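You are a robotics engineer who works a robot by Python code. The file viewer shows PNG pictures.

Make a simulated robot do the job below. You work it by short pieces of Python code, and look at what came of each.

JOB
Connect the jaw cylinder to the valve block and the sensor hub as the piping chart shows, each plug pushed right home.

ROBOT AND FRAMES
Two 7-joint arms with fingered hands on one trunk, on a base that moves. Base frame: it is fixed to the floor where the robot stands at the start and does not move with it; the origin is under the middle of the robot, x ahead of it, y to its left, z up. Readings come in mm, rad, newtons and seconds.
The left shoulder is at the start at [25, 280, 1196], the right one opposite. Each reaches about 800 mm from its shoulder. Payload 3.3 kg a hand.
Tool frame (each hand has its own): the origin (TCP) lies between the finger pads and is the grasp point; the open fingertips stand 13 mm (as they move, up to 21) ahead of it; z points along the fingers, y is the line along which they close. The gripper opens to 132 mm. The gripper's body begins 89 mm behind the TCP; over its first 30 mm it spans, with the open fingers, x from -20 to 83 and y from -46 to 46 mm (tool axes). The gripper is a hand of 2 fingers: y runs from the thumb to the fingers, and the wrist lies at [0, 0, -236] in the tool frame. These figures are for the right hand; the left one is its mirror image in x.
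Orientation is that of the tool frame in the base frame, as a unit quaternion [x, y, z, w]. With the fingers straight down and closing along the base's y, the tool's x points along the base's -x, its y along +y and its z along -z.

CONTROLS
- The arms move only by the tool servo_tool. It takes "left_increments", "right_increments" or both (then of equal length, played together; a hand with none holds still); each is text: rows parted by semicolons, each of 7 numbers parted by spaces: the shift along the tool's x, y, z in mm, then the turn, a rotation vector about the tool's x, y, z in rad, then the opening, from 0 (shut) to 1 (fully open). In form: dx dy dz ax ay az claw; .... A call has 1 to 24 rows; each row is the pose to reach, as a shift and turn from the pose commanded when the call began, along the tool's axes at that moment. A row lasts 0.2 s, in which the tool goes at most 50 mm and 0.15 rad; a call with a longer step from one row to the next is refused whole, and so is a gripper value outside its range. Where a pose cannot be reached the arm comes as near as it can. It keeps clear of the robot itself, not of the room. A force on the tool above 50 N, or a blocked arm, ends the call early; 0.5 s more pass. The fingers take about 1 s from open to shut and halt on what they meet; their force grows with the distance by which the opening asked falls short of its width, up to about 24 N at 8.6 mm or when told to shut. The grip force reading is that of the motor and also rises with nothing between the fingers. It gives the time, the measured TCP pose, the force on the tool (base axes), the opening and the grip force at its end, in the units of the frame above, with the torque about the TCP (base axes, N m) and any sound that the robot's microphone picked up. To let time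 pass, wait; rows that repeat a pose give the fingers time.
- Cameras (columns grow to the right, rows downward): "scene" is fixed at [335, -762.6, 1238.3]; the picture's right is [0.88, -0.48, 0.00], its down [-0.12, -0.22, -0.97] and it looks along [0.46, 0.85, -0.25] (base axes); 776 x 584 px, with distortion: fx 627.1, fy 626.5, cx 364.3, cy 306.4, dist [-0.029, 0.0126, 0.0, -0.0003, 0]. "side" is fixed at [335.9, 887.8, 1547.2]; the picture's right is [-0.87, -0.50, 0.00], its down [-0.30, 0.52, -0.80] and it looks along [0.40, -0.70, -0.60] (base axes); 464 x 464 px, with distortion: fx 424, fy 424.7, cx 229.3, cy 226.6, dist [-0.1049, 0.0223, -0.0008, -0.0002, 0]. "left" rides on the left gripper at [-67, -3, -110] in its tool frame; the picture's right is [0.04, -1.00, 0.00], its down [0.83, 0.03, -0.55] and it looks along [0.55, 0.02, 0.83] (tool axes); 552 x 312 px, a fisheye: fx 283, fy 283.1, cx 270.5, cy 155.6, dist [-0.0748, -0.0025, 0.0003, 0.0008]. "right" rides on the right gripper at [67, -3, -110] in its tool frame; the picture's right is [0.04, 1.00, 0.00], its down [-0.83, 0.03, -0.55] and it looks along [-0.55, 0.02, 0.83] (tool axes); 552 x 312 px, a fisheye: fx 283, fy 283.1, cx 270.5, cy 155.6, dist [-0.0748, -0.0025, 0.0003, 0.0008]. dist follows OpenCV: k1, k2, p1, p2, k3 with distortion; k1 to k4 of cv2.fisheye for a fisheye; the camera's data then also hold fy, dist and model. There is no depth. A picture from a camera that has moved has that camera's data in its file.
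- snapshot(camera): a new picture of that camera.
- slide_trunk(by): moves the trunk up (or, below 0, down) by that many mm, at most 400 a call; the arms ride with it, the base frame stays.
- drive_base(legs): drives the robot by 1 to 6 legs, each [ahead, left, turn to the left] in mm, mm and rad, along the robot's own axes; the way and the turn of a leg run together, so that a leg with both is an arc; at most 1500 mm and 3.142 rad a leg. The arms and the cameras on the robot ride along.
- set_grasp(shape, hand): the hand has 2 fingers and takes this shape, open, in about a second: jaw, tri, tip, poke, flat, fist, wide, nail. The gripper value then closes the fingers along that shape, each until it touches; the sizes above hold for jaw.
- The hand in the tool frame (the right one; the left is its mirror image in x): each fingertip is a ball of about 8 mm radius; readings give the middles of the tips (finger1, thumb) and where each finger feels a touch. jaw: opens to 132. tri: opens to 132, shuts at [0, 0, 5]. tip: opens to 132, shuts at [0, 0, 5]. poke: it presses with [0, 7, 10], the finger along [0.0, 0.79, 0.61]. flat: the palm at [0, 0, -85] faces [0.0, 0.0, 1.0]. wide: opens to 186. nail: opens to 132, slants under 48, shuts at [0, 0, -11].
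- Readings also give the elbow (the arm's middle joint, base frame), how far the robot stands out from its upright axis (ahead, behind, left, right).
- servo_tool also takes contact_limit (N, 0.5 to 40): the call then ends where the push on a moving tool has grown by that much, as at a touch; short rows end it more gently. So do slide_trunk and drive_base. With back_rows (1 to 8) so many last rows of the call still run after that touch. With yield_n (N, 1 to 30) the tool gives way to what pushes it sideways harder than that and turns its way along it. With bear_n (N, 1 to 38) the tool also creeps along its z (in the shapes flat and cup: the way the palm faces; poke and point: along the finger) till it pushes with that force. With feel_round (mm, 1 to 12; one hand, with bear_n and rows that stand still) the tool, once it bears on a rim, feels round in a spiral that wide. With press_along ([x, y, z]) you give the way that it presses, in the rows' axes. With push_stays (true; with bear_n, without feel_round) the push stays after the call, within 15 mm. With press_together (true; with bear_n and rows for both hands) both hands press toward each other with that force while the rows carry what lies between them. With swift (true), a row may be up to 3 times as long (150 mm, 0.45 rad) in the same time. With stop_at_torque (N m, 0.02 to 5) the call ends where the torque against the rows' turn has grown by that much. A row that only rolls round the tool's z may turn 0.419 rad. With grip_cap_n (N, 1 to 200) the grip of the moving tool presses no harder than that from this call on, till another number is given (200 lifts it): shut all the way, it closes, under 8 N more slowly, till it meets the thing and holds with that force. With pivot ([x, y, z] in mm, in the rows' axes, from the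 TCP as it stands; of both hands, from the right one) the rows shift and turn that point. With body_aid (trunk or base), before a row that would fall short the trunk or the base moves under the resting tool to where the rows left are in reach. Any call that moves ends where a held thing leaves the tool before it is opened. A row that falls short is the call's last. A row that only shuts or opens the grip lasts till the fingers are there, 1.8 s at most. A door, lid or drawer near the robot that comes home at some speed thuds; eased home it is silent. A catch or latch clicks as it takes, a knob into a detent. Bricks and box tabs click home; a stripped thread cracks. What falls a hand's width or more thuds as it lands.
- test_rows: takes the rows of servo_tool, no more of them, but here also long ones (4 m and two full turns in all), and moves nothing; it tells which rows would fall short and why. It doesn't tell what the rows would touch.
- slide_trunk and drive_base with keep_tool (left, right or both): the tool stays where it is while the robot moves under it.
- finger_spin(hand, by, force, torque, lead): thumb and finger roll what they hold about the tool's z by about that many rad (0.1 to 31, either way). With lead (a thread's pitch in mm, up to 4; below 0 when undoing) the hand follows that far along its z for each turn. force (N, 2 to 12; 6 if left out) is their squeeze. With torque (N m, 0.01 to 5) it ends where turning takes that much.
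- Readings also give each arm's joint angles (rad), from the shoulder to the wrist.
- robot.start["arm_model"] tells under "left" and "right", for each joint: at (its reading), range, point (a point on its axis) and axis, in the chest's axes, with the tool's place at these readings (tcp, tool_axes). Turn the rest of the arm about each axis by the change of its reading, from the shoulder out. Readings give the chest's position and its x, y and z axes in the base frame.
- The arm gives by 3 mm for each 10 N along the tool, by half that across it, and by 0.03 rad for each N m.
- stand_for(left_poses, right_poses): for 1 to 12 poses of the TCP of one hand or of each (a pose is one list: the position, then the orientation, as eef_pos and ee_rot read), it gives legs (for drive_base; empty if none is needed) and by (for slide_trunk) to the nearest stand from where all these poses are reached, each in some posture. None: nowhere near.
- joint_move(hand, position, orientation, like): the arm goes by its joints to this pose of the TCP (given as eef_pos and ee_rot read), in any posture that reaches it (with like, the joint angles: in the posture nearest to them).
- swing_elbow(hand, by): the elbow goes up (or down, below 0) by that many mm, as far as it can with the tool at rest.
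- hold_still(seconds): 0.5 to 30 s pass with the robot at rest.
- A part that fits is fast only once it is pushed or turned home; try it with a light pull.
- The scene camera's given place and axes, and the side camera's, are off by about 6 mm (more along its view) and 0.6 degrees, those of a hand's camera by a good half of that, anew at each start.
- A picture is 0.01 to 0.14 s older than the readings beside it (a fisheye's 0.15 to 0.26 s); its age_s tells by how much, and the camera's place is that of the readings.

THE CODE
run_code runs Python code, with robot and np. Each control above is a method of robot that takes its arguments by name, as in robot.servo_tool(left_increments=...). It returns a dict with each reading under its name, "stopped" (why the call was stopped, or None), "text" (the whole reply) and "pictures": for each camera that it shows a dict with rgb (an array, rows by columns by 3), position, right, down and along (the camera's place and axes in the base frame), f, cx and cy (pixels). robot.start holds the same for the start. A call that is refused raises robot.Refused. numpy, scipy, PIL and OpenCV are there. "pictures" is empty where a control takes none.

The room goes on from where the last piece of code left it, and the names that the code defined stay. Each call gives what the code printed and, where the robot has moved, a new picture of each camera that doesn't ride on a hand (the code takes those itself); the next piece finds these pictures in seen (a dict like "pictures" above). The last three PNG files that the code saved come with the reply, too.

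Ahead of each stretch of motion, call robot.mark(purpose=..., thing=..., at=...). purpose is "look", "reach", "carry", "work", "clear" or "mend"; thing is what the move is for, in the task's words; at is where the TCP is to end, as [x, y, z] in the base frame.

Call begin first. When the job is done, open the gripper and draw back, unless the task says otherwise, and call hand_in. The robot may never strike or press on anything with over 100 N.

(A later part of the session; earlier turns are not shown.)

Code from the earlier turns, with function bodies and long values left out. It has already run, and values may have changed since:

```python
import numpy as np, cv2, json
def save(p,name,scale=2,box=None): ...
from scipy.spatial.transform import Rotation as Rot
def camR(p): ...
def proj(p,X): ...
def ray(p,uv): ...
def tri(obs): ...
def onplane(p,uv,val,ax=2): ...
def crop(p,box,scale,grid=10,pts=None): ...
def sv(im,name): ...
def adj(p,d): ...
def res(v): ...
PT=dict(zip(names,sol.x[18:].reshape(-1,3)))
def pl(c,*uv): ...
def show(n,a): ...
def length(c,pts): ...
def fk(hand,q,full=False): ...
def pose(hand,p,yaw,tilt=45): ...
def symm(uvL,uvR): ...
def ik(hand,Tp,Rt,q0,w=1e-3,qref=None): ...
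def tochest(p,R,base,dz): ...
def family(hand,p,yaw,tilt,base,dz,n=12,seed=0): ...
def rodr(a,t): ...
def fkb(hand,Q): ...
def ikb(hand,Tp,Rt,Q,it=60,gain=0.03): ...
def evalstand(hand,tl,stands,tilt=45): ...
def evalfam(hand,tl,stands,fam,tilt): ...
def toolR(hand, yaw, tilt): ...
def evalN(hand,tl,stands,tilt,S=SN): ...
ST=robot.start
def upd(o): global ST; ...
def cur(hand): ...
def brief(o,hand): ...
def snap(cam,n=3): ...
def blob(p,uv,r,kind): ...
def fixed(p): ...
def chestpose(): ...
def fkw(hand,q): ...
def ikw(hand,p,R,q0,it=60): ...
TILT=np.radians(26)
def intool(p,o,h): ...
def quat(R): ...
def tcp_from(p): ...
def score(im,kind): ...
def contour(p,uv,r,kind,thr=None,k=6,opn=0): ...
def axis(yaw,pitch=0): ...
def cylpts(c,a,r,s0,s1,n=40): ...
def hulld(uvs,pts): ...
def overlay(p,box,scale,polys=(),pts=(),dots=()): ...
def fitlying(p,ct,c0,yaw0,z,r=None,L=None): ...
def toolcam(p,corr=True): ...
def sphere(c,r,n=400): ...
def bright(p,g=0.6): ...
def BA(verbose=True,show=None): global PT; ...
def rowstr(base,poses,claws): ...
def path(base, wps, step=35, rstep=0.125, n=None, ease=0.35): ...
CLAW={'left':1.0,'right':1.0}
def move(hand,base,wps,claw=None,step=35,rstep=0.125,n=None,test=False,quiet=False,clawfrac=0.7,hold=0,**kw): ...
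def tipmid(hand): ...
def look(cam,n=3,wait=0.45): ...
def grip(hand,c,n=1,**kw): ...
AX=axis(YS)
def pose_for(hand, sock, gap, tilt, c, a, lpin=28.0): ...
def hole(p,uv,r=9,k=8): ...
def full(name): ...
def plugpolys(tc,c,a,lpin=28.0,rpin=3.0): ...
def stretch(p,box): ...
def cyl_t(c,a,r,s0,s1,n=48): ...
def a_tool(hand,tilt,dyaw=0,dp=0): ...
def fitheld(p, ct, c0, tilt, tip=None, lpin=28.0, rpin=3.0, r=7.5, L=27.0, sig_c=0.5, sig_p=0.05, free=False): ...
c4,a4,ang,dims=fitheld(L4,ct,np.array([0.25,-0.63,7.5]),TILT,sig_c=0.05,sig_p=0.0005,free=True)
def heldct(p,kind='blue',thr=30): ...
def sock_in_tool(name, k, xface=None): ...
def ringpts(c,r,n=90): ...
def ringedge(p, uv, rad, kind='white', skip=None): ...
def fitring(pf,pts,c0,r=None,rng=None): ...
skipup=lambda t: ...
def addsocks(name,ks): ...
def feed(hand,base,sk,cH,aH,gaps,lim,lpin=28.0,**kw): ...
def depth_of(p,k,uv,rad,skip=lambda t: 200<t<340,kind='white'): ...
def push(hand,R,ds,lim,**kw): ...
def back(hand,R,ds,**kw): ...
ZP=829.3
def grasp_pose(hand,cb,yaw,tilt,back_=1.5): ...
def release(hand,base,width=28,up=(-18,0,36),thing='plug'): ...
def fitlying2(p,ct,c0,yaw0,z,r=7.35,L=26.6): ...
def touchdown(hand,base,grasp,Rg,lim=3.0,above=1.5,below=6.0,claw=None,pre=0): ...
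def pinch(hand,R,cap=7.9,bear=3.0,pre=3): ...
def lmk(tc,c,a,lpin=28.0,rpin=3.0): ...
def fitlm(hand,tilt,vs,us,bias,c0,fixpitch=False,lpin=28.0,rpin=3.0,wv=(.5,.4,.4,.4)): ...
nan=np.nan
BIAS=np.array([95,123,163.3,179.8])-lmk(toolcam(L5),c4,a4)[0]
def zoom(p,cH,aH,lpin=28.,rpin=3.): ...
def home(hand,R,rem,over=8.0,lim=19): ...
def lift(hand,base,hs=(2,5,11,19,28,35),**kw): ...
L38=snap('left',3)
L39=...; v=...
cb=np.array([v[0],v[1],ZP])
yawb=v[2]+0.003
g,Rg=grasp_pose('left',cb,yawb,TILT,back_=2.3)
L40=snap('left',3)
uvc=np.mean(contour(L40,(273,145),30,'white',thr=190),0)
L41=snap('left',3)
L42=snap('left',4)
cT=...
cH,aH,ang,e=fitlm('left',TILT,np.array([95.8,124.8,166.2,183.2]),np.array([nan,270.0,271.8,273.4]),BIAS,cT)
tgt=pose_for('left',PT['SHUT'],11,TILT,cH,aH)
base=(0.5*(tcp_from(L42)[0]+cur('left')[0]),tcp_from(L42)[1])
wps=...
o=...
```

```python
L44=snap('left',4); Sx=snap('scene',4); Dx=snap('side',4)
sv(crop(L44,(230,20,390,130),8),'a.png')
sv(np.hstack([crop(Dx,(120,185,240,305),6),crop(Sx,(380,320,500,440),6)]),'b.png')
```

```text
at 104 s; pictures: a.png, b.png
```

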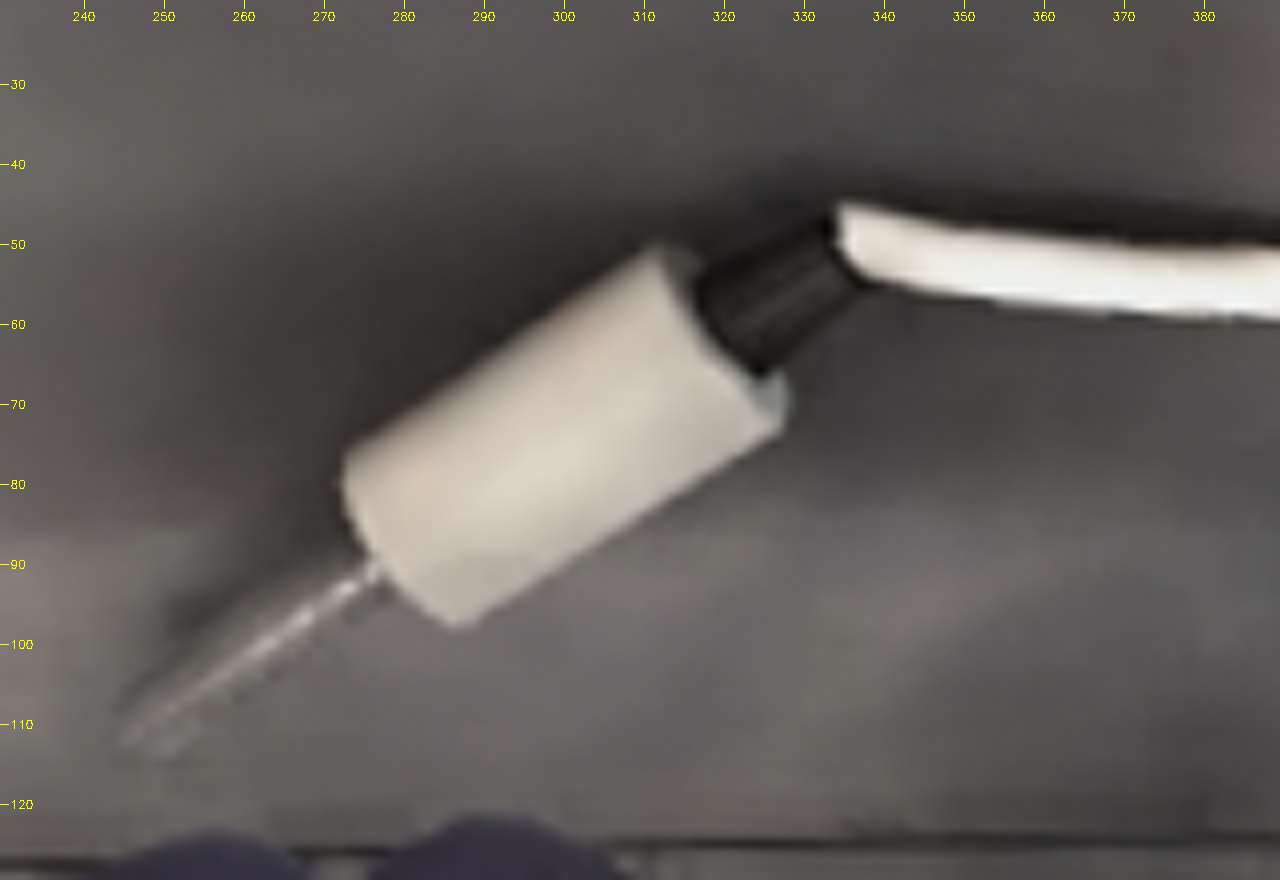

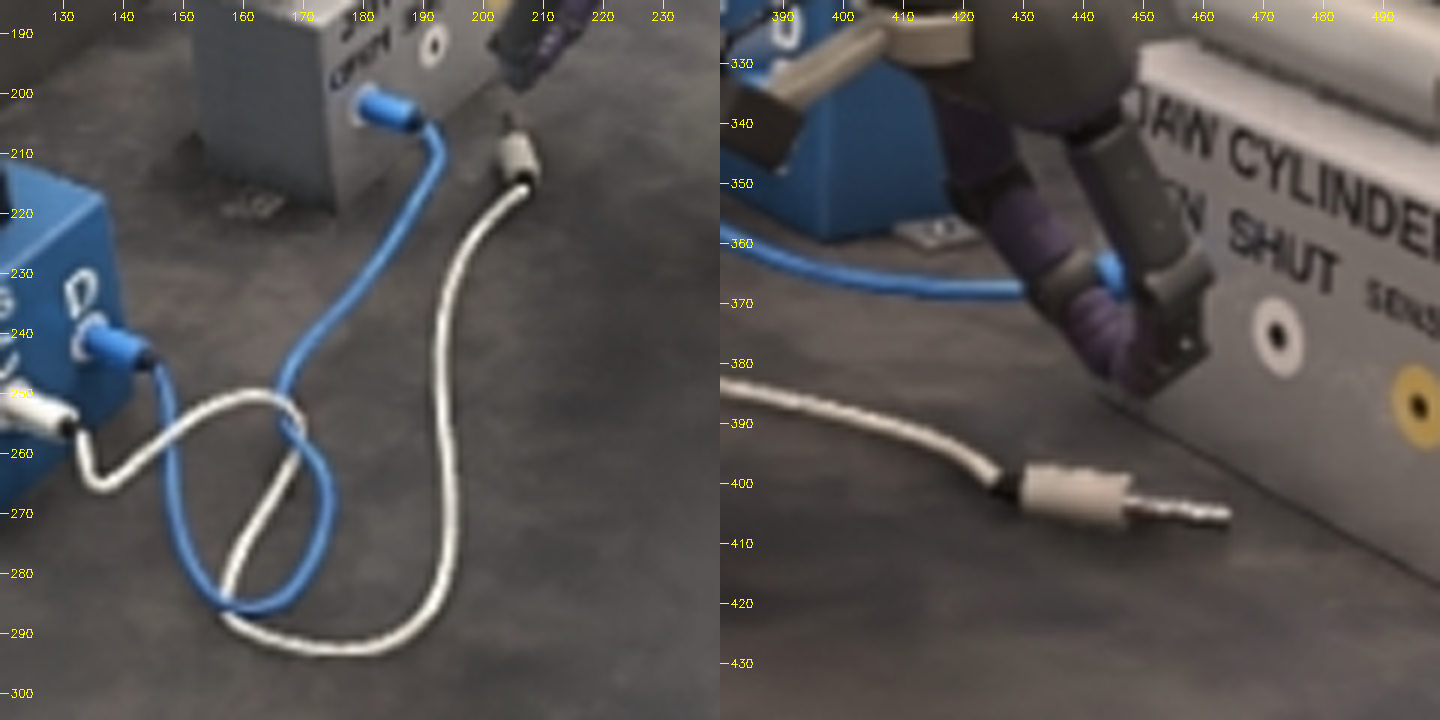

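```python
pf=fixed(L44); ct=contour(L44,(298,74),42,'white',thr=115,opn=7)
v,e=fitlying2(pf,ct,onplane(pf,(299,74),ZP),np.radians(-48),ZP,r=7.45,L=27.2); print(v.round(2),np.degrees(v[2]),e)
print('fixed cams',tri([(fixed(Sx),(439,402)),(fixed(Dx),(206,210.5))]))
print(tcp_from(L44)[0],cur('left')[0], 'SHUT seen at',fitring(pf,ringedge(L44,(279.5,186.8),18),PT['SHUT'],r=11.0))
sv(overlay(L44,(230,20,390,130),6,[proj(pf,cylpts(np.array([v[0],v[1],ZP]),axis(v[2]),7.45,-13.6,13.6)),proj(pf,cylpts(np.array([v[0],v[1],ZP]),axis(v[2]),3,14,42))],dots=ct),'a.png')
# blue hose: side picture points against the hand picture's curve
def curve3(p1,pts1,p2,pts2):
    pts2=np.array(pts2,float); d=np.r_[0,np.cumsum(np.linalg.norm(np.diff(pts2,axis=0),axis=1))]; q=np.stack([np.interp(np.linspace(0,d[-1],150),d,pts2[:,i]) for i in (0,1)],1)
    out=[]
    for u in pts1:
        c=[tri([(p1,u),(p2,w)]) for w in q]; out.append(min(c,key=lambda t:t[1][0]+t[1][1]))
    return out
for X,e in curve3(fixed(Dx),[(190,205),(193,210),(189,218),(181,230),(172,241)],pf,[(392,151),(410,137),(440,122),(480,109),(510,104),(548,104)]): print(X.round(),e)
FING=np.array([[0,19.5,4.8],[0,33.5,-13.5],[0,45.5,-44.5],[0,30,-92],[0,-19.5,4.8],[0,-29,-17.5],[0,-48,-44.5],[0,-30,-92]])
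def segd(p1,q1,p2,q2):
    s=np.linspace(0,1,25); A=p1+np.outer(s,q1-p1); B=p2+np.outer(s,q2-p2); return np.linalg.norm(A[:,None]-B[None],axis=2).min()
cb=np.array([v[0],v[1],ZP]); yawb=v[2]; O=PT['OPEN']
for tl in (15,26,35):
  for dy in (0,8):
    g,Rg=grasp_pose('left',cb,yawb+np.radians(dy),np.radians(tl),back_=0); W=g+FING@Rg.T
    cl=[min(segd(W[i]+[0,0,h],W[i+1]+[0,0,h],O,O-AX*28)-7.5-11 for i in (4,5,6) for h in (0,10,20)),min(segd(W[i]+[0,0,h],W[i+1]+[0,0,h],O-AX*28,O-AX*37)-4-11 for i in (4,5,6) for h in (0,10,20))]
    print(tl,dy,'thumb PIP',W[6].round(),'clear of body, boot',np.round(cl,1))
```

```text
[ 9.1402e+02  2.7240e+01 -8.4000e-01] -47.88927009153411 0.29167057676821173
fixed cams (array([909.11582889,  27.72207601, 830.45243318]), [1.1, 1.1])
[909.30016845  11.09383521 878.19777327] [909.5  12.4 875.5] SHUT seen at (array([965.04657187,  14.56710967, 872.15975112,  11.        ]), np.float64(0.07704660004600328))
[930.  76. 871.] [0.9, 0.9]
[912.  90. 869.] [0.0, 0.0]
[906. 119. 862.] [0.1, 0.1]
[900. 168. 855.] [0.0, 0.0]
[895. 216. 853.] [0.0, 0.0]
15 0 thumb PIP [941.  68. 879.] clear of body, boot [-8.4 -4.7]
15 8 thumb PIP [935.  72. 879.] clear of body, boot [-10.3  -7.6]
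26 0 thumb PIP [935.  75. 876.] clear of body, boot [-14.  -11.8]
26 8 thumb PIP [928.  77. 876.] clear of body, boot [ -8.6 -13.3]
35 0 thumb PIP [930.  80. 872.] clear of body, boot [-10.7 -12.3]
35 8 thumb PIP [923.  82. 872.] clear of body, boot [-3.6 -8.4]
at 104 s; pictures: a.png
```

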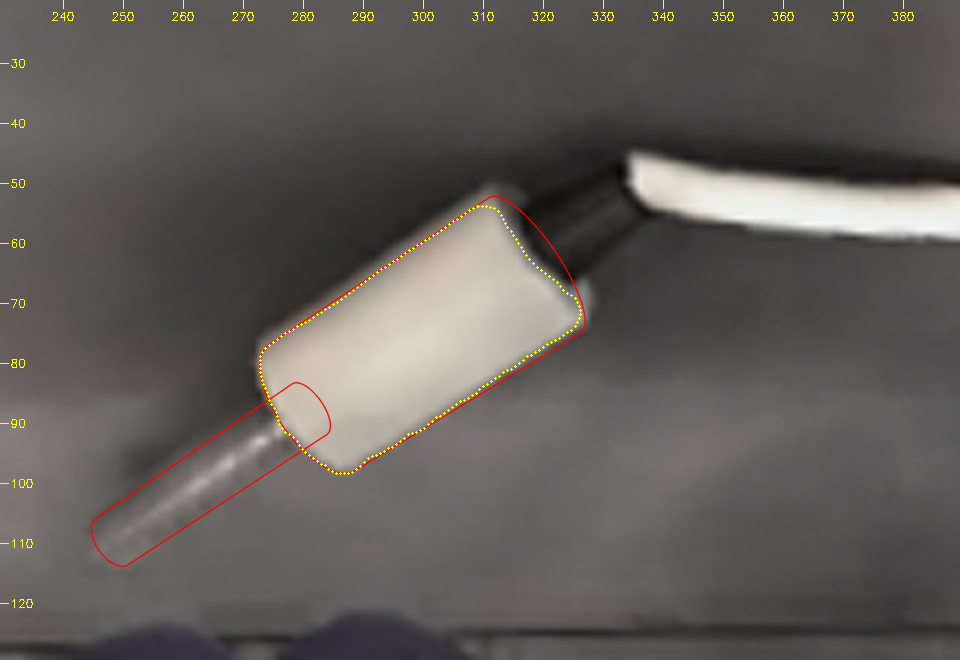

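```python
cb=np.array([911.5,27.4,ZP]); yawb=np.radians(-48)
robot.mark(purpose='mend',thing='fallen white hose plug',at=[905.,27.,830.])
TN=np.radians(15); base=(0.5*(tcp_from(L44)[0]+cur('left')[0]),tcp_from(L44)[1])
o=move('left',base,[(np.array([897,27,903.]),toolR('left',np.radians(-15),TN))],step=14,rstep=0.11)
o=upd(robot.set_grasp(shape='nail',hand='left')); CLAW['left']=1.0; brief(o,'left')
base=cur('left')
o=move('left',(np.array([897,27,903.]),toolR('left',np.radians(-15),TN)),[(np.array([899,27,897.]),toolR('left',np.radians(-15),TN))],n=5,claw=32/132,clawfrac=0.8,hold=2)
L45=snap('left',3); save(L45,'a.png',2.5)
```

```text
4 rows
t 104.5 stopped: stopped in row 1 (left hand): the held thing left the tool; the commanded pose is now the measured one
   left_eef_pos: [910.7, 12.6, 877.7]
   left_ee_rot: [0.977, 0.003, 0.212, -0.001]
   left_force: [0.1, 0.0, -0.2]
   left_torque: [-0.02, 0.01, 0.03]
   left_gripper_width: 0.0
   left_grip_force: 10.6
   left_shape: jaw
   left_fingertips: [[-0.1, 5.8, 5.1], [0.2, -4.8, 4.0]]
   left_joint angles: [1.691, 0.042, -1.92, 1.187, -1.115, -0.182, 1.169]
   left_elbow: [674.9, 176.6, 1212.6]
   left joints allow a turn about the tool's z of: [4.538, -2.269]
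   robot x, y, heading: [359.6, -87.9, -0.003]
   stopped in row 1 (left hand): the held thing left the tool; the commanded pose is now the measured one
t 105.4 stopped: None
   left_eef_pos: [909.5, 12.2, 878.8]
   left_ee_rot: [0.977, 0.002, 0.212, 0.001]
   left_force: [0.9, -3.1, -1.4]
   left_torque: [-0.1, 0.03, -0.06]
   left_gripper_width: 122.7
   left_grip_force: 0.0
   left_shape: nail
   left_fingertips: [[-0.2, 70.3, 7.0], [0.0, -67.0, 8.2]]
   left_joint angles: [1.691, 0.04, -1.92, 1.187, -1.112, -0.182, 1.168]
   left_elbow: [675.7, 177.5, 1207.7]
   robot x, y, heading: [359.6, -87.9, -0.003]
7 rows
t 110.1 stopped: None
   left_eef_pos: [913.1, 13.6, 872.6]
   left_ee_rot: [0.977, 0.001, 0.212, 0.0]
   left_force: [0.1, 0.7, -0.7]
   left_mean force: [0.39, -0.05, 0.09]
   left_torque: [0.02, 0.01, 0.0]
   left_gripper_width: 31.3
   left_grip_force: 0.1
   left_shape: nail
   left_fingertips: [[0.7, 22.8, -10.6], [0.1, -24.0, -11.4]]
   left_joint angles: [1.679, 0.037, -1.929, 1.164, -1.1, -0.182, 1.154]
   left_elbow: [677.3, 174.3, 1209.4]
   left joints allow a turn about the tool's z of: [4.538, -4.887]
   robot x, y, heading: [359.6, -87.9, -0.003]
at 110 s; pictures: scene, side, a.png
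```

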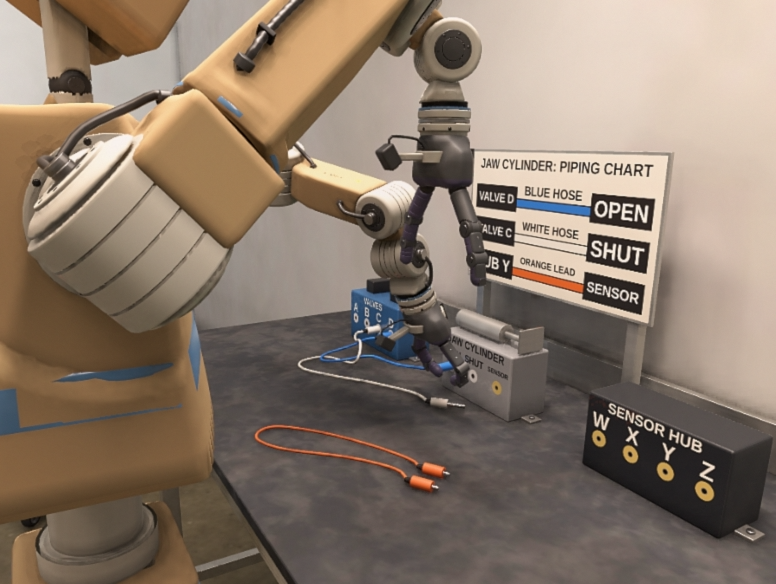

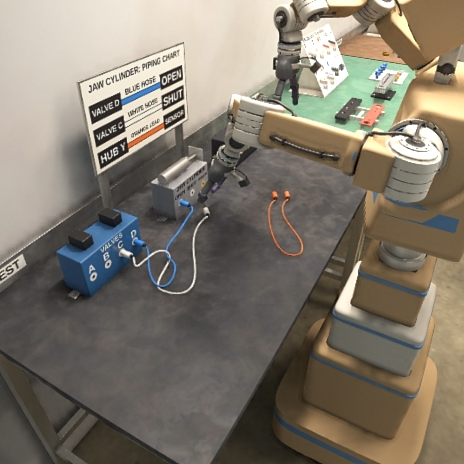

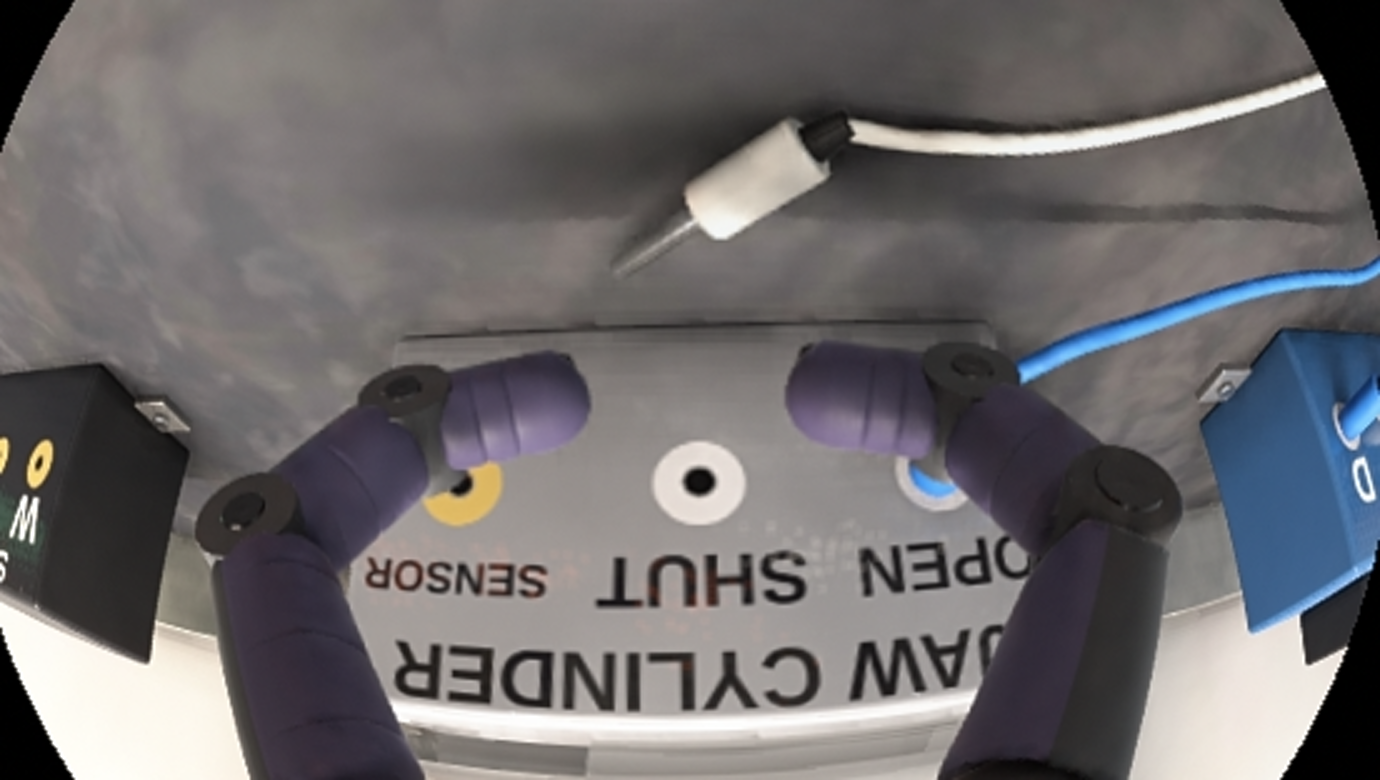

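```python
tc=toolcam(L45)
for n,uv,x in [('dipL',(161,154),-10),('dipR',(386,144),-10),('pipL',(97,204),-11),('pipR',(449.6,192),-11)]:
    print(n,onplane(tc,uv,x,0).round(1))
sv(overlay(bright(L45,.8),(130,110,420,215),5,[proj(tc,sphere(t,8)) for t in ST['left_fingertips']]),'a.png')
Sx=snap('scene',4); Dx=snap('side',4)
sv(np.hstack([crop(Dx,(160,165,230,235),10),crop(Sx,(405,335,485,405),10)]),'b.png')
pf=fixed(L45); ct=contour(L45,(303,72),42,'white',thr=115,opn=7)
v,e=fitlying2(pf,ct,onplane(pf,(303,72),ZP),np.radians(-48),ZP,r=7.45,L=27.2); print(v.round(2),np.degrees(v[2]),e,tcp_from(L45)[0])
```

```text
dipL [-10.   41.7 -21.2]
dipR [-10.  -44.  -18.5]
pipL [-11.   56.1 -51.2]
pipR [-11.  -57.2 -49.7]
[ 9.0897e+02  2.8300e+01 -8.1000e-01] -46.523784846207924 0.7649403840555635 [912.34081498  12.02321426 872.06031977]
at 110 s; pictures: a.png, b.png
```

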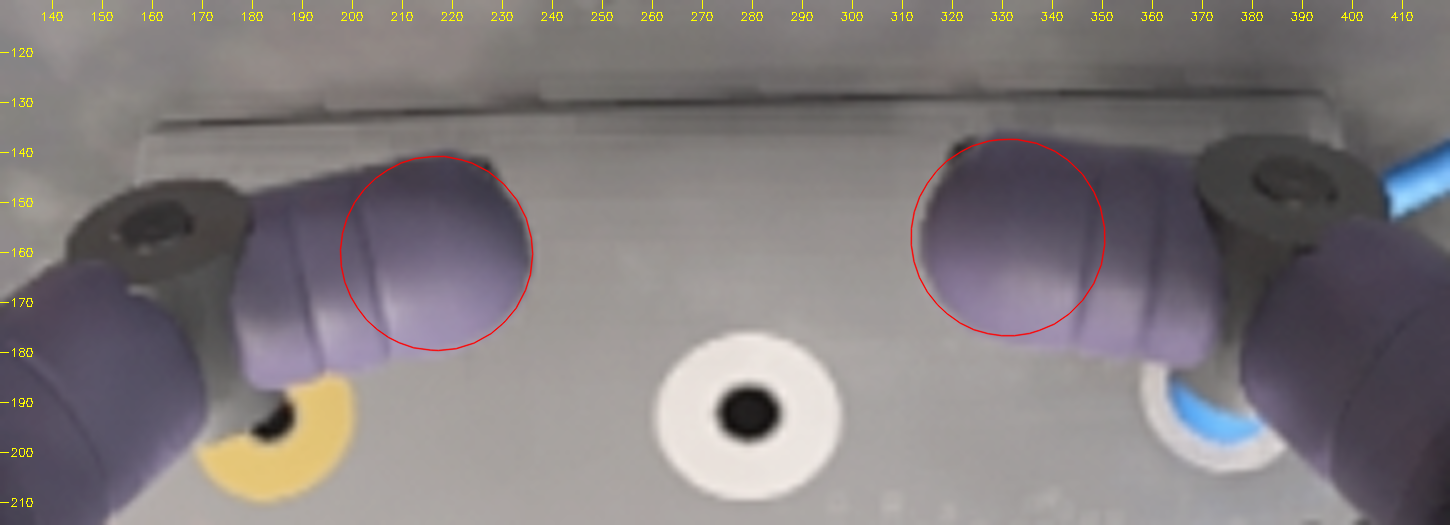

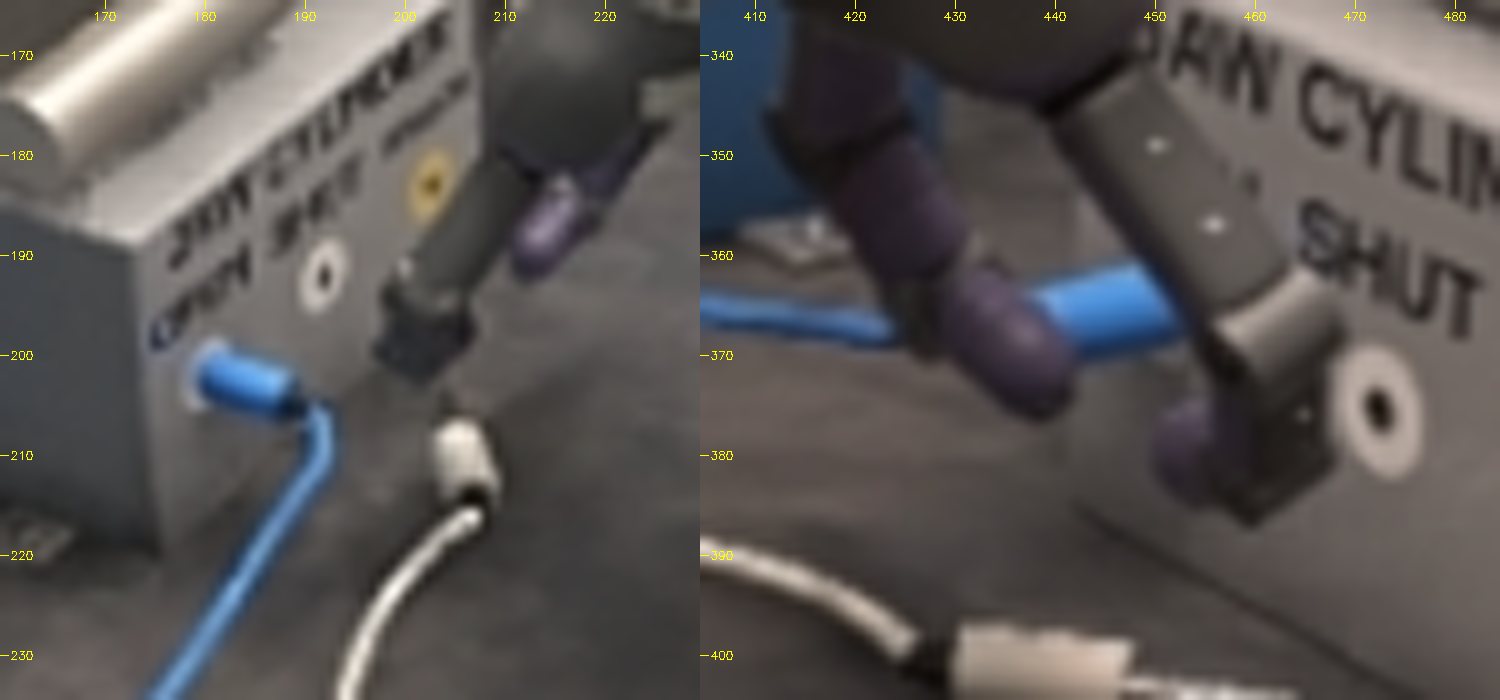

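```python
BMN=np.array([0,-0.6,-11.0])
cb=np.array([910.3,27.6,ZP]); yawb=np.radians(-47.5)
base=tcp_from(L45); Rn=base[1]
g=cb+axis(yawb)*8+np.array([0,0,2.3])-Rn@BMN; print(g)
robot.mark(purpose='mend',thing='fallen white hose plug',at=[float(x) for x in g])
CLAW['left']=36/132
ps=path(base,[(g+[-2,-3,28],Rn),(g+[0,0,14],Rn),(g+[0,0,2.5],Rn)],step=7)+[(g+[0,0,z],Rn) for z in np.arange(1.7,-4.1,-0.8)]
o=upd(robot.servo_tool(left_increments=rowstr(base,ps,[CLAW['left']]*len(ps)),contact_limit=2.5)); print(len(ps)); brief(o,'left')
L46=snap('left',3); print(tcp_from(L46)[0]); save(L46,'a.png',2.5)
```

```text
[920.27492466  21.11294888 821.59367595]
17
t 114.4 stopped: stopped in row 17 (left hand): the force on the tool changed by as much as was asked; the commanded pose now lies on the row's line, as far along as the tool got
   left_eef_pos: [921.5, 21.7, 820.4]
   left_ee_rot: [0.977, 0.001, 0.212, 0.0]
   left_force: [-0.2, 0.3, 0.1]
   left_torque: [0.02, 0.01, -0.02]
   left_gripper_width: 34.5
   left_grip_force: 0.1
   left_shape: nail
   left_fingertips: [[-0.4, 26.0, -10.6], [0.1, -25.7, -11.0]]
   left_joint angles: [1.56, 0.017, -1.983, 1.035, -0.984, -0.204, 1.059]
   left_elbow: [675.6, 170.8, 1171.5]
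   left joints allow a turn about the tool's z of: [4.363, -4.538]
   robot x, y, heading: [359.6, -87.9, -0.003]
   stopped in row 17 (left hand): the force on the tool changed by as much as was asked; the commanded pose now lies on the row's line, as far along as the tool got
[920.31409047  21.01584649 820.82494067]
at 114 s; pictures: scene, side, a.png
```

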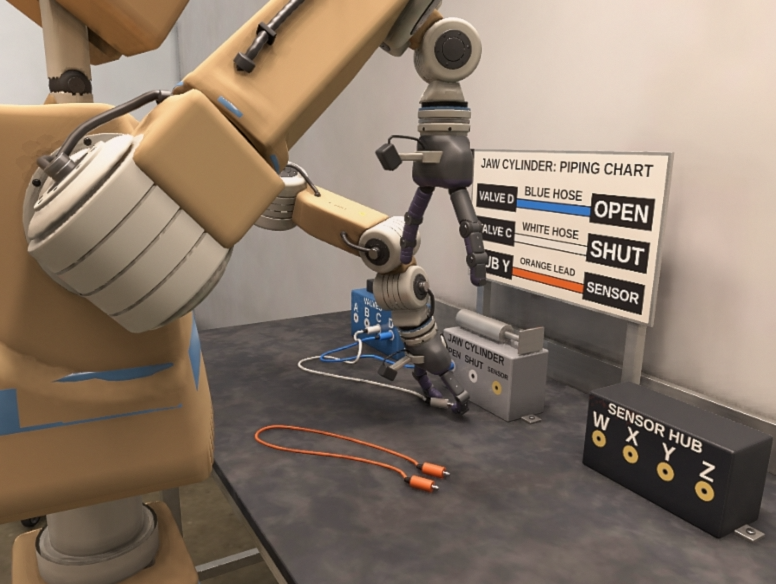

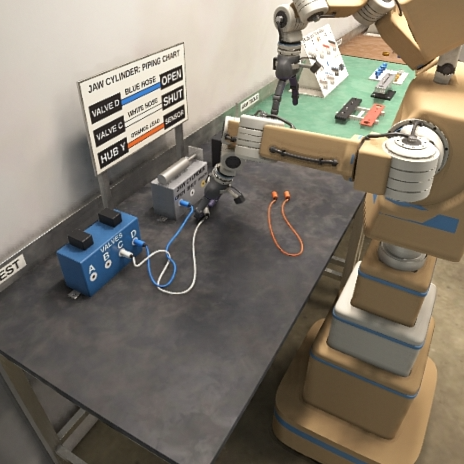

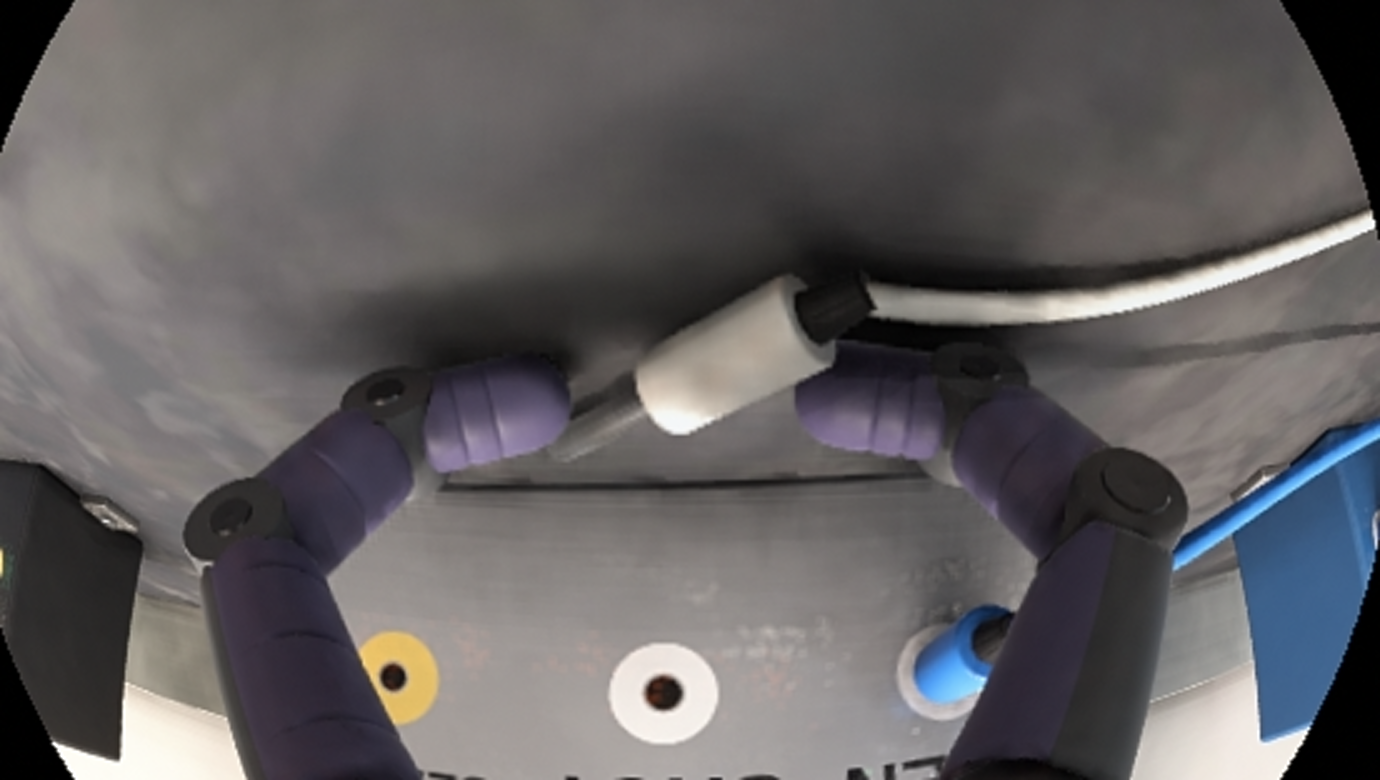

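```python
o=grip('left',0.0,3,grip_cap_n=3)
L47=snap('left',3); save(L47,'a.png',2.5)
```

```text
t 116.1 stopped: None
   left_eef_pos: [921.6, 21.9, 820.5]
   left_ee_rot: [0.977, 0.001, 0.212, 0.0]
   left_force: [0.0, 0.1, 0.1]
   left_mean force: [-0.24, 0.02, 0.02]
   left_torque: [-0.03, 0.01, -0.03]
   left_gripper_width: 12.6
   left_grip_force: 3.3
   left_shape: nail
   left_fingertips: [[-0.2, 12.1, -11.2], [-0.5, -16.2, -10.7]]
   left_touch: [[0.0, 6.2, -9.3], [-3.4, -10.9, -12.0]]
   left_joint angles: [1.56, 0.017, -1.983, 1.035, -0.984, -0.204, 1.059]
   left_elbow: [676.0, 170.7, 1172.7]
   left joints allow a turn about the tool's z of: [4.363, -4.538]
   robot x, y, heading: [359.6, -87.9, -0.003]
at 116 s; pictures: scene, side, a.png
```

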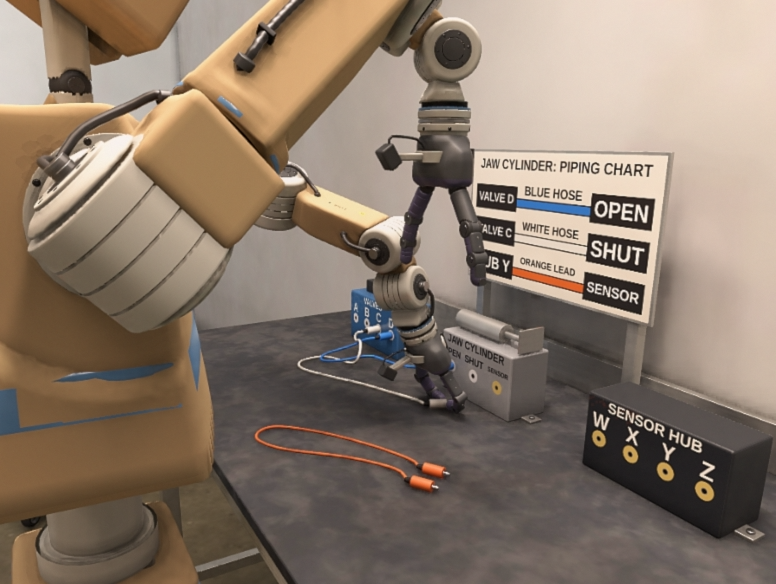

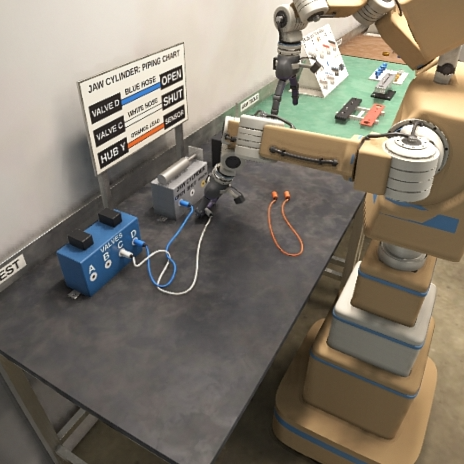

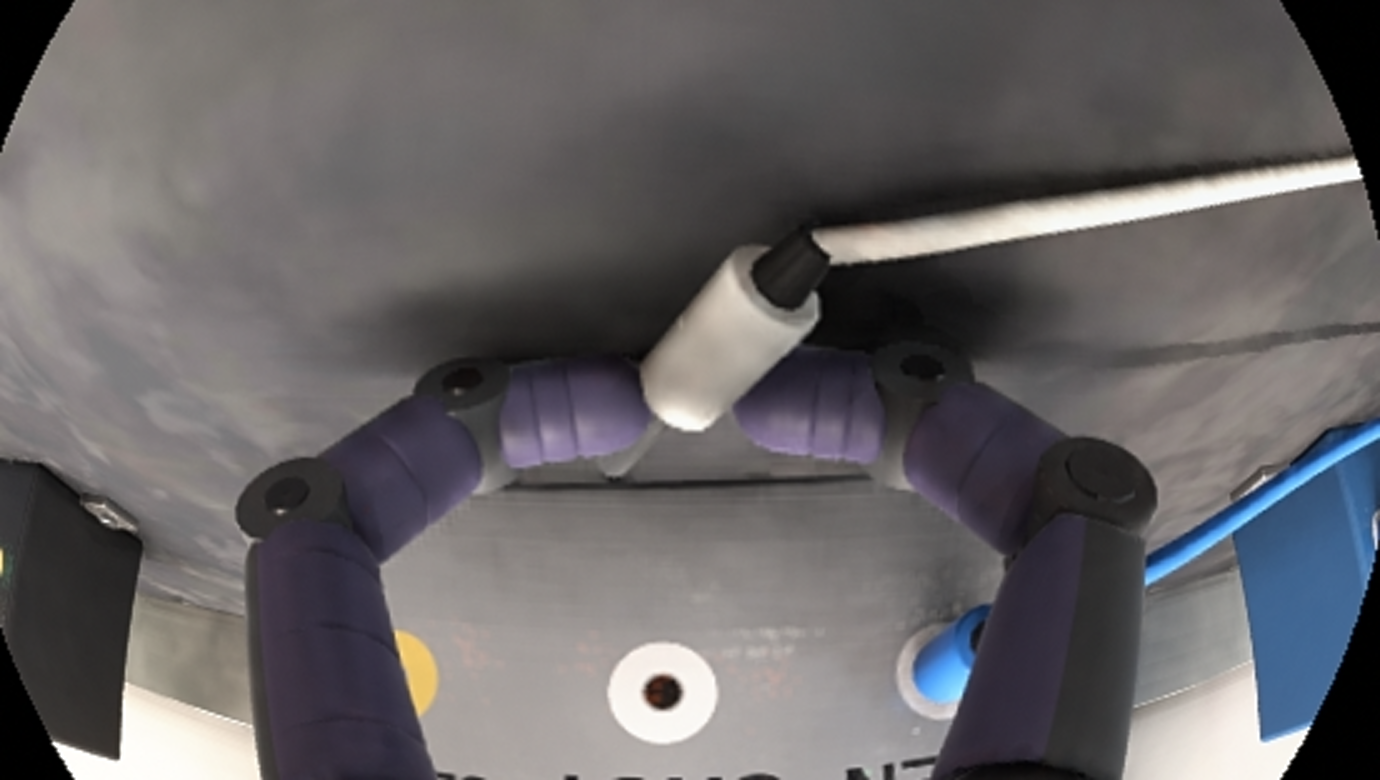

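```python
base=tcp_from(L47); Rz=Rot.from_euler('z',np.radians(12)).as_matrix()
o=move('left',base,[(base[0]+[-8,0,0.8],base[1]),(base[0]+[-55,2,1.0],Rz@base[1])],step=11,hold=1)
L48=snap('left',3); save(L48,'a.png',2)
pf=fixed(L48); ct=contour(L48,(290,140),48,'white',thr=115,opn=7)
v,e=fitlying2(pf,ct,onplane(pf,(292,135),ZP),np.radians(-14),ZP,r=7.45,L=27.2); print(v.round(2),np.degrees(v[2]),e,tcp_from(L48)[0])
sv(overlay(L48,(220,75,350,205),6,[proj(pf,cylpts(np.array([v[0],v[1],ZP]),axis(v[2]),7.45,-13.6,13.6)),proj(pf,cylpts(np.array([v[0],v[1],ZP]),axis(v[2]),3,14,42))],dots=ct),'b.png')
```

```text
8 rows
t 117.9 stopped: None
   left_eef_pos: [866.5, 24.1, 820.5]
   left_ee_rot: [0.972, 0.104, 0.211, -0.022]
   left_force: [-0.3, 0.0, 0.2]
   left_torque: [0.01, 0.01, -0.01]
   left_gripper_width: 11.5
   left_grip_force: 3.1
   left_shape: nail
   left_fingertips: [[-0.2, 12.1, -11.2], [0.4, -15.9, -12.2]]
   left_touch: [[-0.4, 6.4, -9.7], [-3.4, -8.5, -12.3]]
   left_joint angles: [1.545, 0.042, -1.89, 1.286, -1.203, -0.387, 1.466]
   left_elbow: [677.1, 177.1, 1168.2]
   left joints allow a turn about the tool's z of: [4.887, -1.745]
   robot x, y, heading: [359.6, -87.9, -0.003]
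[ 8.504e+02  2.636e+01 -1.300e-01] -7.641975053155298 12.80883155111988 [865.17769055  23.72382081 820.5514212 ]
at 118 s; pictures: scene, side, a.png, b.png
```

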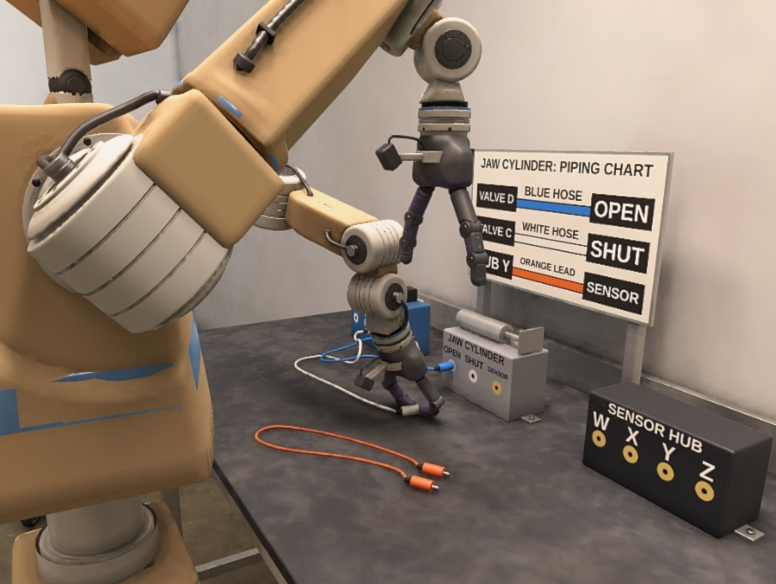

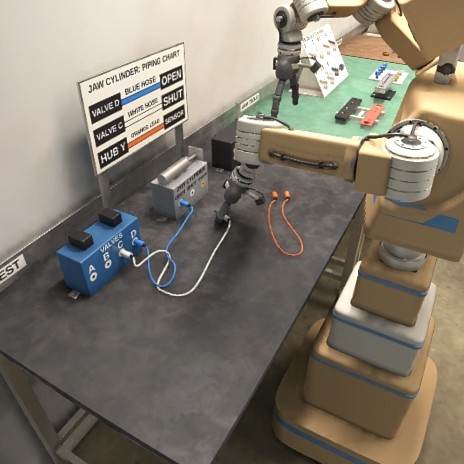

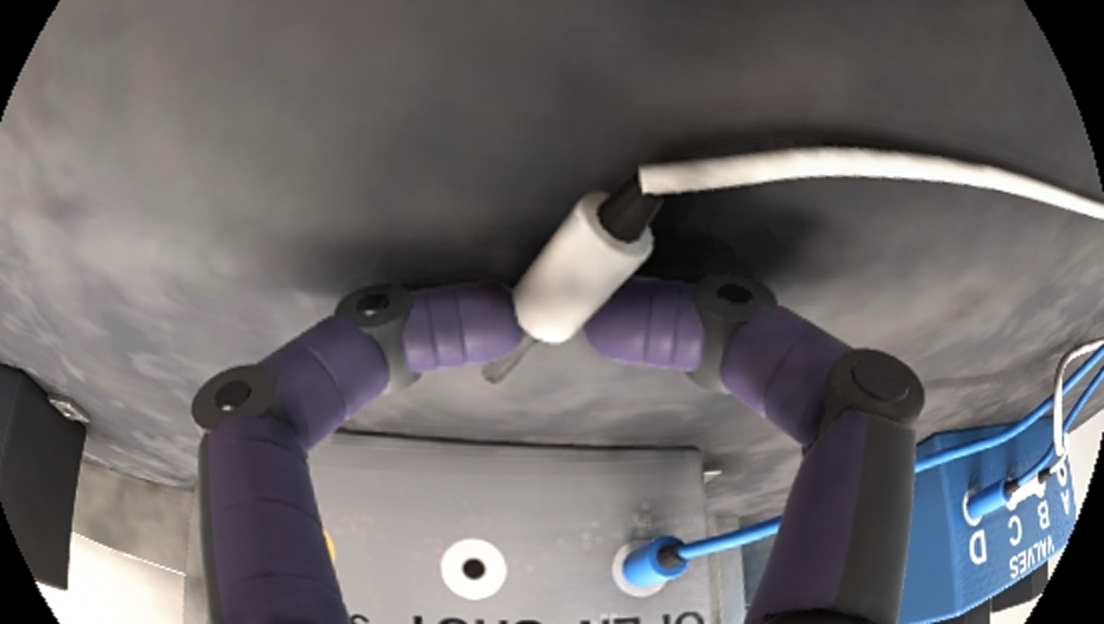

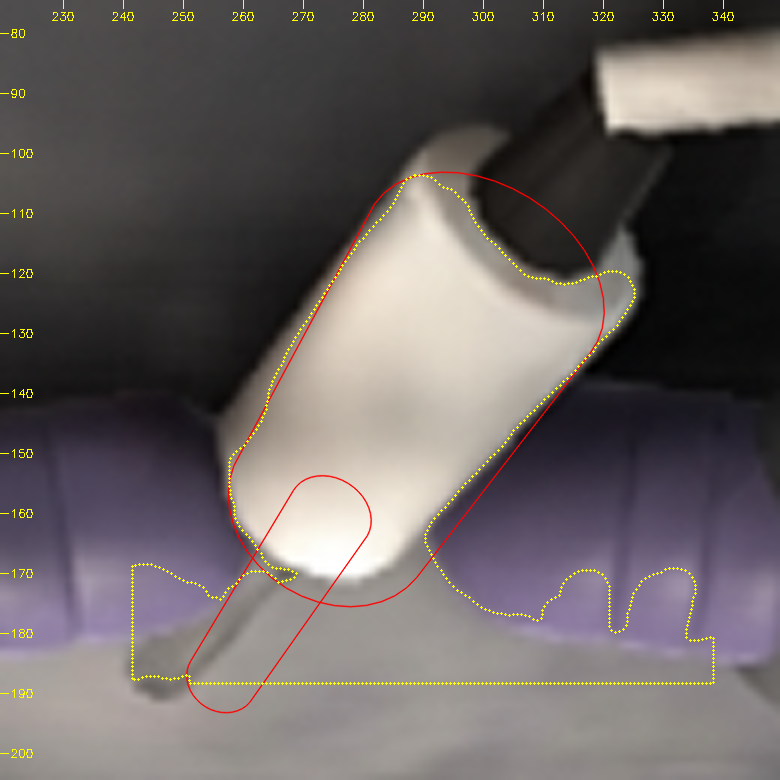

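```python
pts=np.array([(289,101),(272,122),(256.5,145),(300,95),(326.5,117),(322,129),(310,141),(299,153),(277,171),(266,168),(287,166),(257,157)],float)
v,e=fitlying2(pf,pts,[848,27],np.radians(-13),ZP,r=7.45,L=27.2); print(v.round(2),np.degrees(v[2]),e, onplane(pf,(246,186),ZP))
TN=np.radians(12)
def nail_pose(hand,cb,yaw,tilt,back_=2.0):
    Rg=toolR(hand,yaw,tilt); return cb-axis(yaw)*back_+np.array([0,0,1.0])-Rg@BMN,Rg
cb=np.array([v[0],v[1],ZP]); yawb=v[2]; g,Rg=nail_pose('left',cb,yawb,TN); print(g)
base=tcp_from(L48)
# can the socket be reached at this lean?
t2=pose_for('left',PT['SHUT'],-36,TN,np.array([1.5,-.6,-9.]),a_tool('left',TN))
o=move('left',base,[(g+[0,0,45],Rg),t2],step=25,test=True)
print(ikw('left',t2[0],t2[1],ST['left_joint angles']))
```

```text
[ 8.4678e+02  2.5820e+01 -2.2000e-01] -12.839725797824011 0.18946301854671788 [890.89731782  15.4127182  829.3       ]
[846.93020684  25.17456593 819.54037639]
10 rows: left hand would fall short: row 9, 10 (row 9: the arm would meet the robot's body; short by 19.0 mm and 0.017 rad; another posture of the arm reaches the last pose; with body_aid the robot looks for a place from which the rows are in reach)
left fingertips at the last pose, as now bent (base frame): [[958.0, 4.0, 872.0], [957.0, 32.0, 873.0]]
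(array([ 1.62225975, -0.34401361, -2.56563   ,  0.32114261, -0.43269175,
        1.02909202,  1.51769446]), np.float64(218.5188739550594))
at 118 s; pictures: scene, side
```

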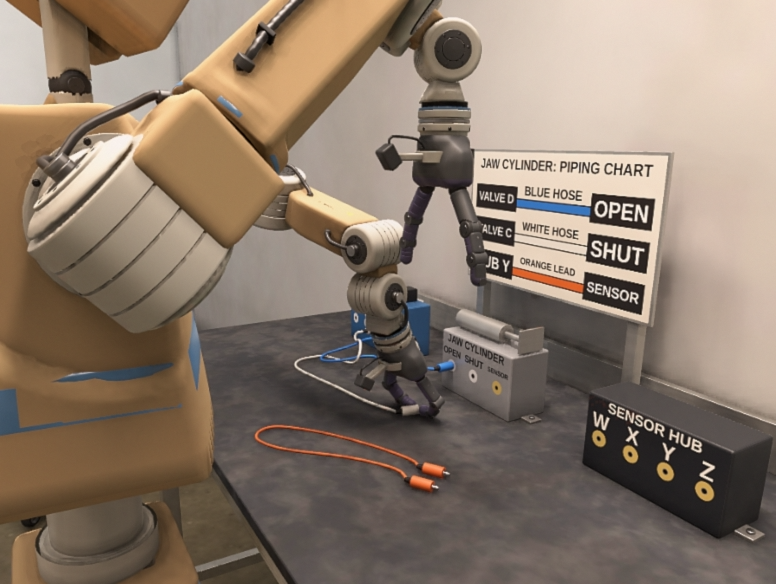

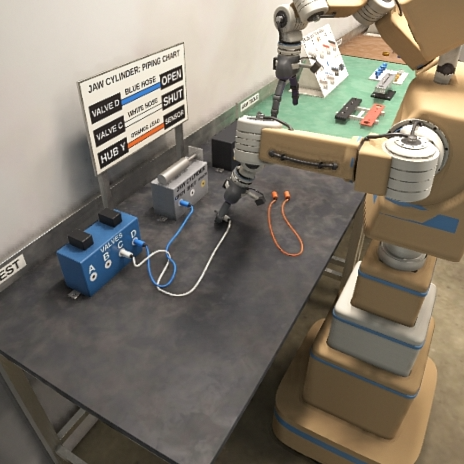

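```python
for tl in (16,19,22,25):
    t=np.radians(tl); g,Rg=nail_pose('left',cb,yawb,t)
    t1=pose_for('left',PT['SHUT'],10,t,np.array([1.5,-.6,-9.]),a_tool('left',t)); t2=pose_for('left',PT['SHUT'],-39,t,np.array([1.5,-.6,-9.]),a_tool('left',t))
    print(tl,end=' '); o=move('left',base,[(g,Rg),(g+[0,0,45],Rg),t1,t2],step=15,rstep=0.1,test=True)
    q,e=ikw('left',t2[0],t2[1],[1.69,0.0,-1.92,0.9,-1.1,-0.1,1.0],it=30); print(q.round(2),round(e,1))
```

```text
16 17 rows: left hand would fall short: row 15, 16, 17 (row 15: the arm would meet the robot's body; short by 7.0 mm and 0.0 rad; another posture of the arm reaches the last pose; with body_aid the robot looks for a place from which the rows are in reach)
left fingertips at the last pose, as now bent (base frame): [[961.0, 4.0, 872.0], [960.0, 32.0, 873.0]]
[ 1.6  -0.35 -2.57  0.35 -0.64  0.83  1.33] 128.3
19 17 rows: left hand would fall short: row 16 (row 16: the arm would meet the robot's body; short by 5.0 mm and 0.0 rad; another posture of the arm reaches the last pose; with body_aid the robot looks for a place from which the rows are in reach)
left fingertips at the last pose, as now bent (base frame): [[961.0, 4.0, 872.0], [960.0, 32.0, 873.0]]
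[ 1.59 -0.33 -2.57  0.38 -0.8   0.61  1.15] 13.5
22 17 rows: every row is in reach
left fingertips at the last pose, as now bent (base frame): [[961.0, 4.0, 872.0], [960.0, 32.0, 873.0]]
[ 1.6  -0.25 -2.28  0.47 -0.94  0.32  0.97] 0.0
25 17 rows: every row is in reach
left fingertips at the last pose, as now bent (base frame): [[961.0, 4.0, 872.0], [960.0, 32.0, 873.0]]
[ 1.58 -0.15 -1.99  0.59 -1.02  0.01  0.86] 0.0
at 118 s; pictures: scene, side
```

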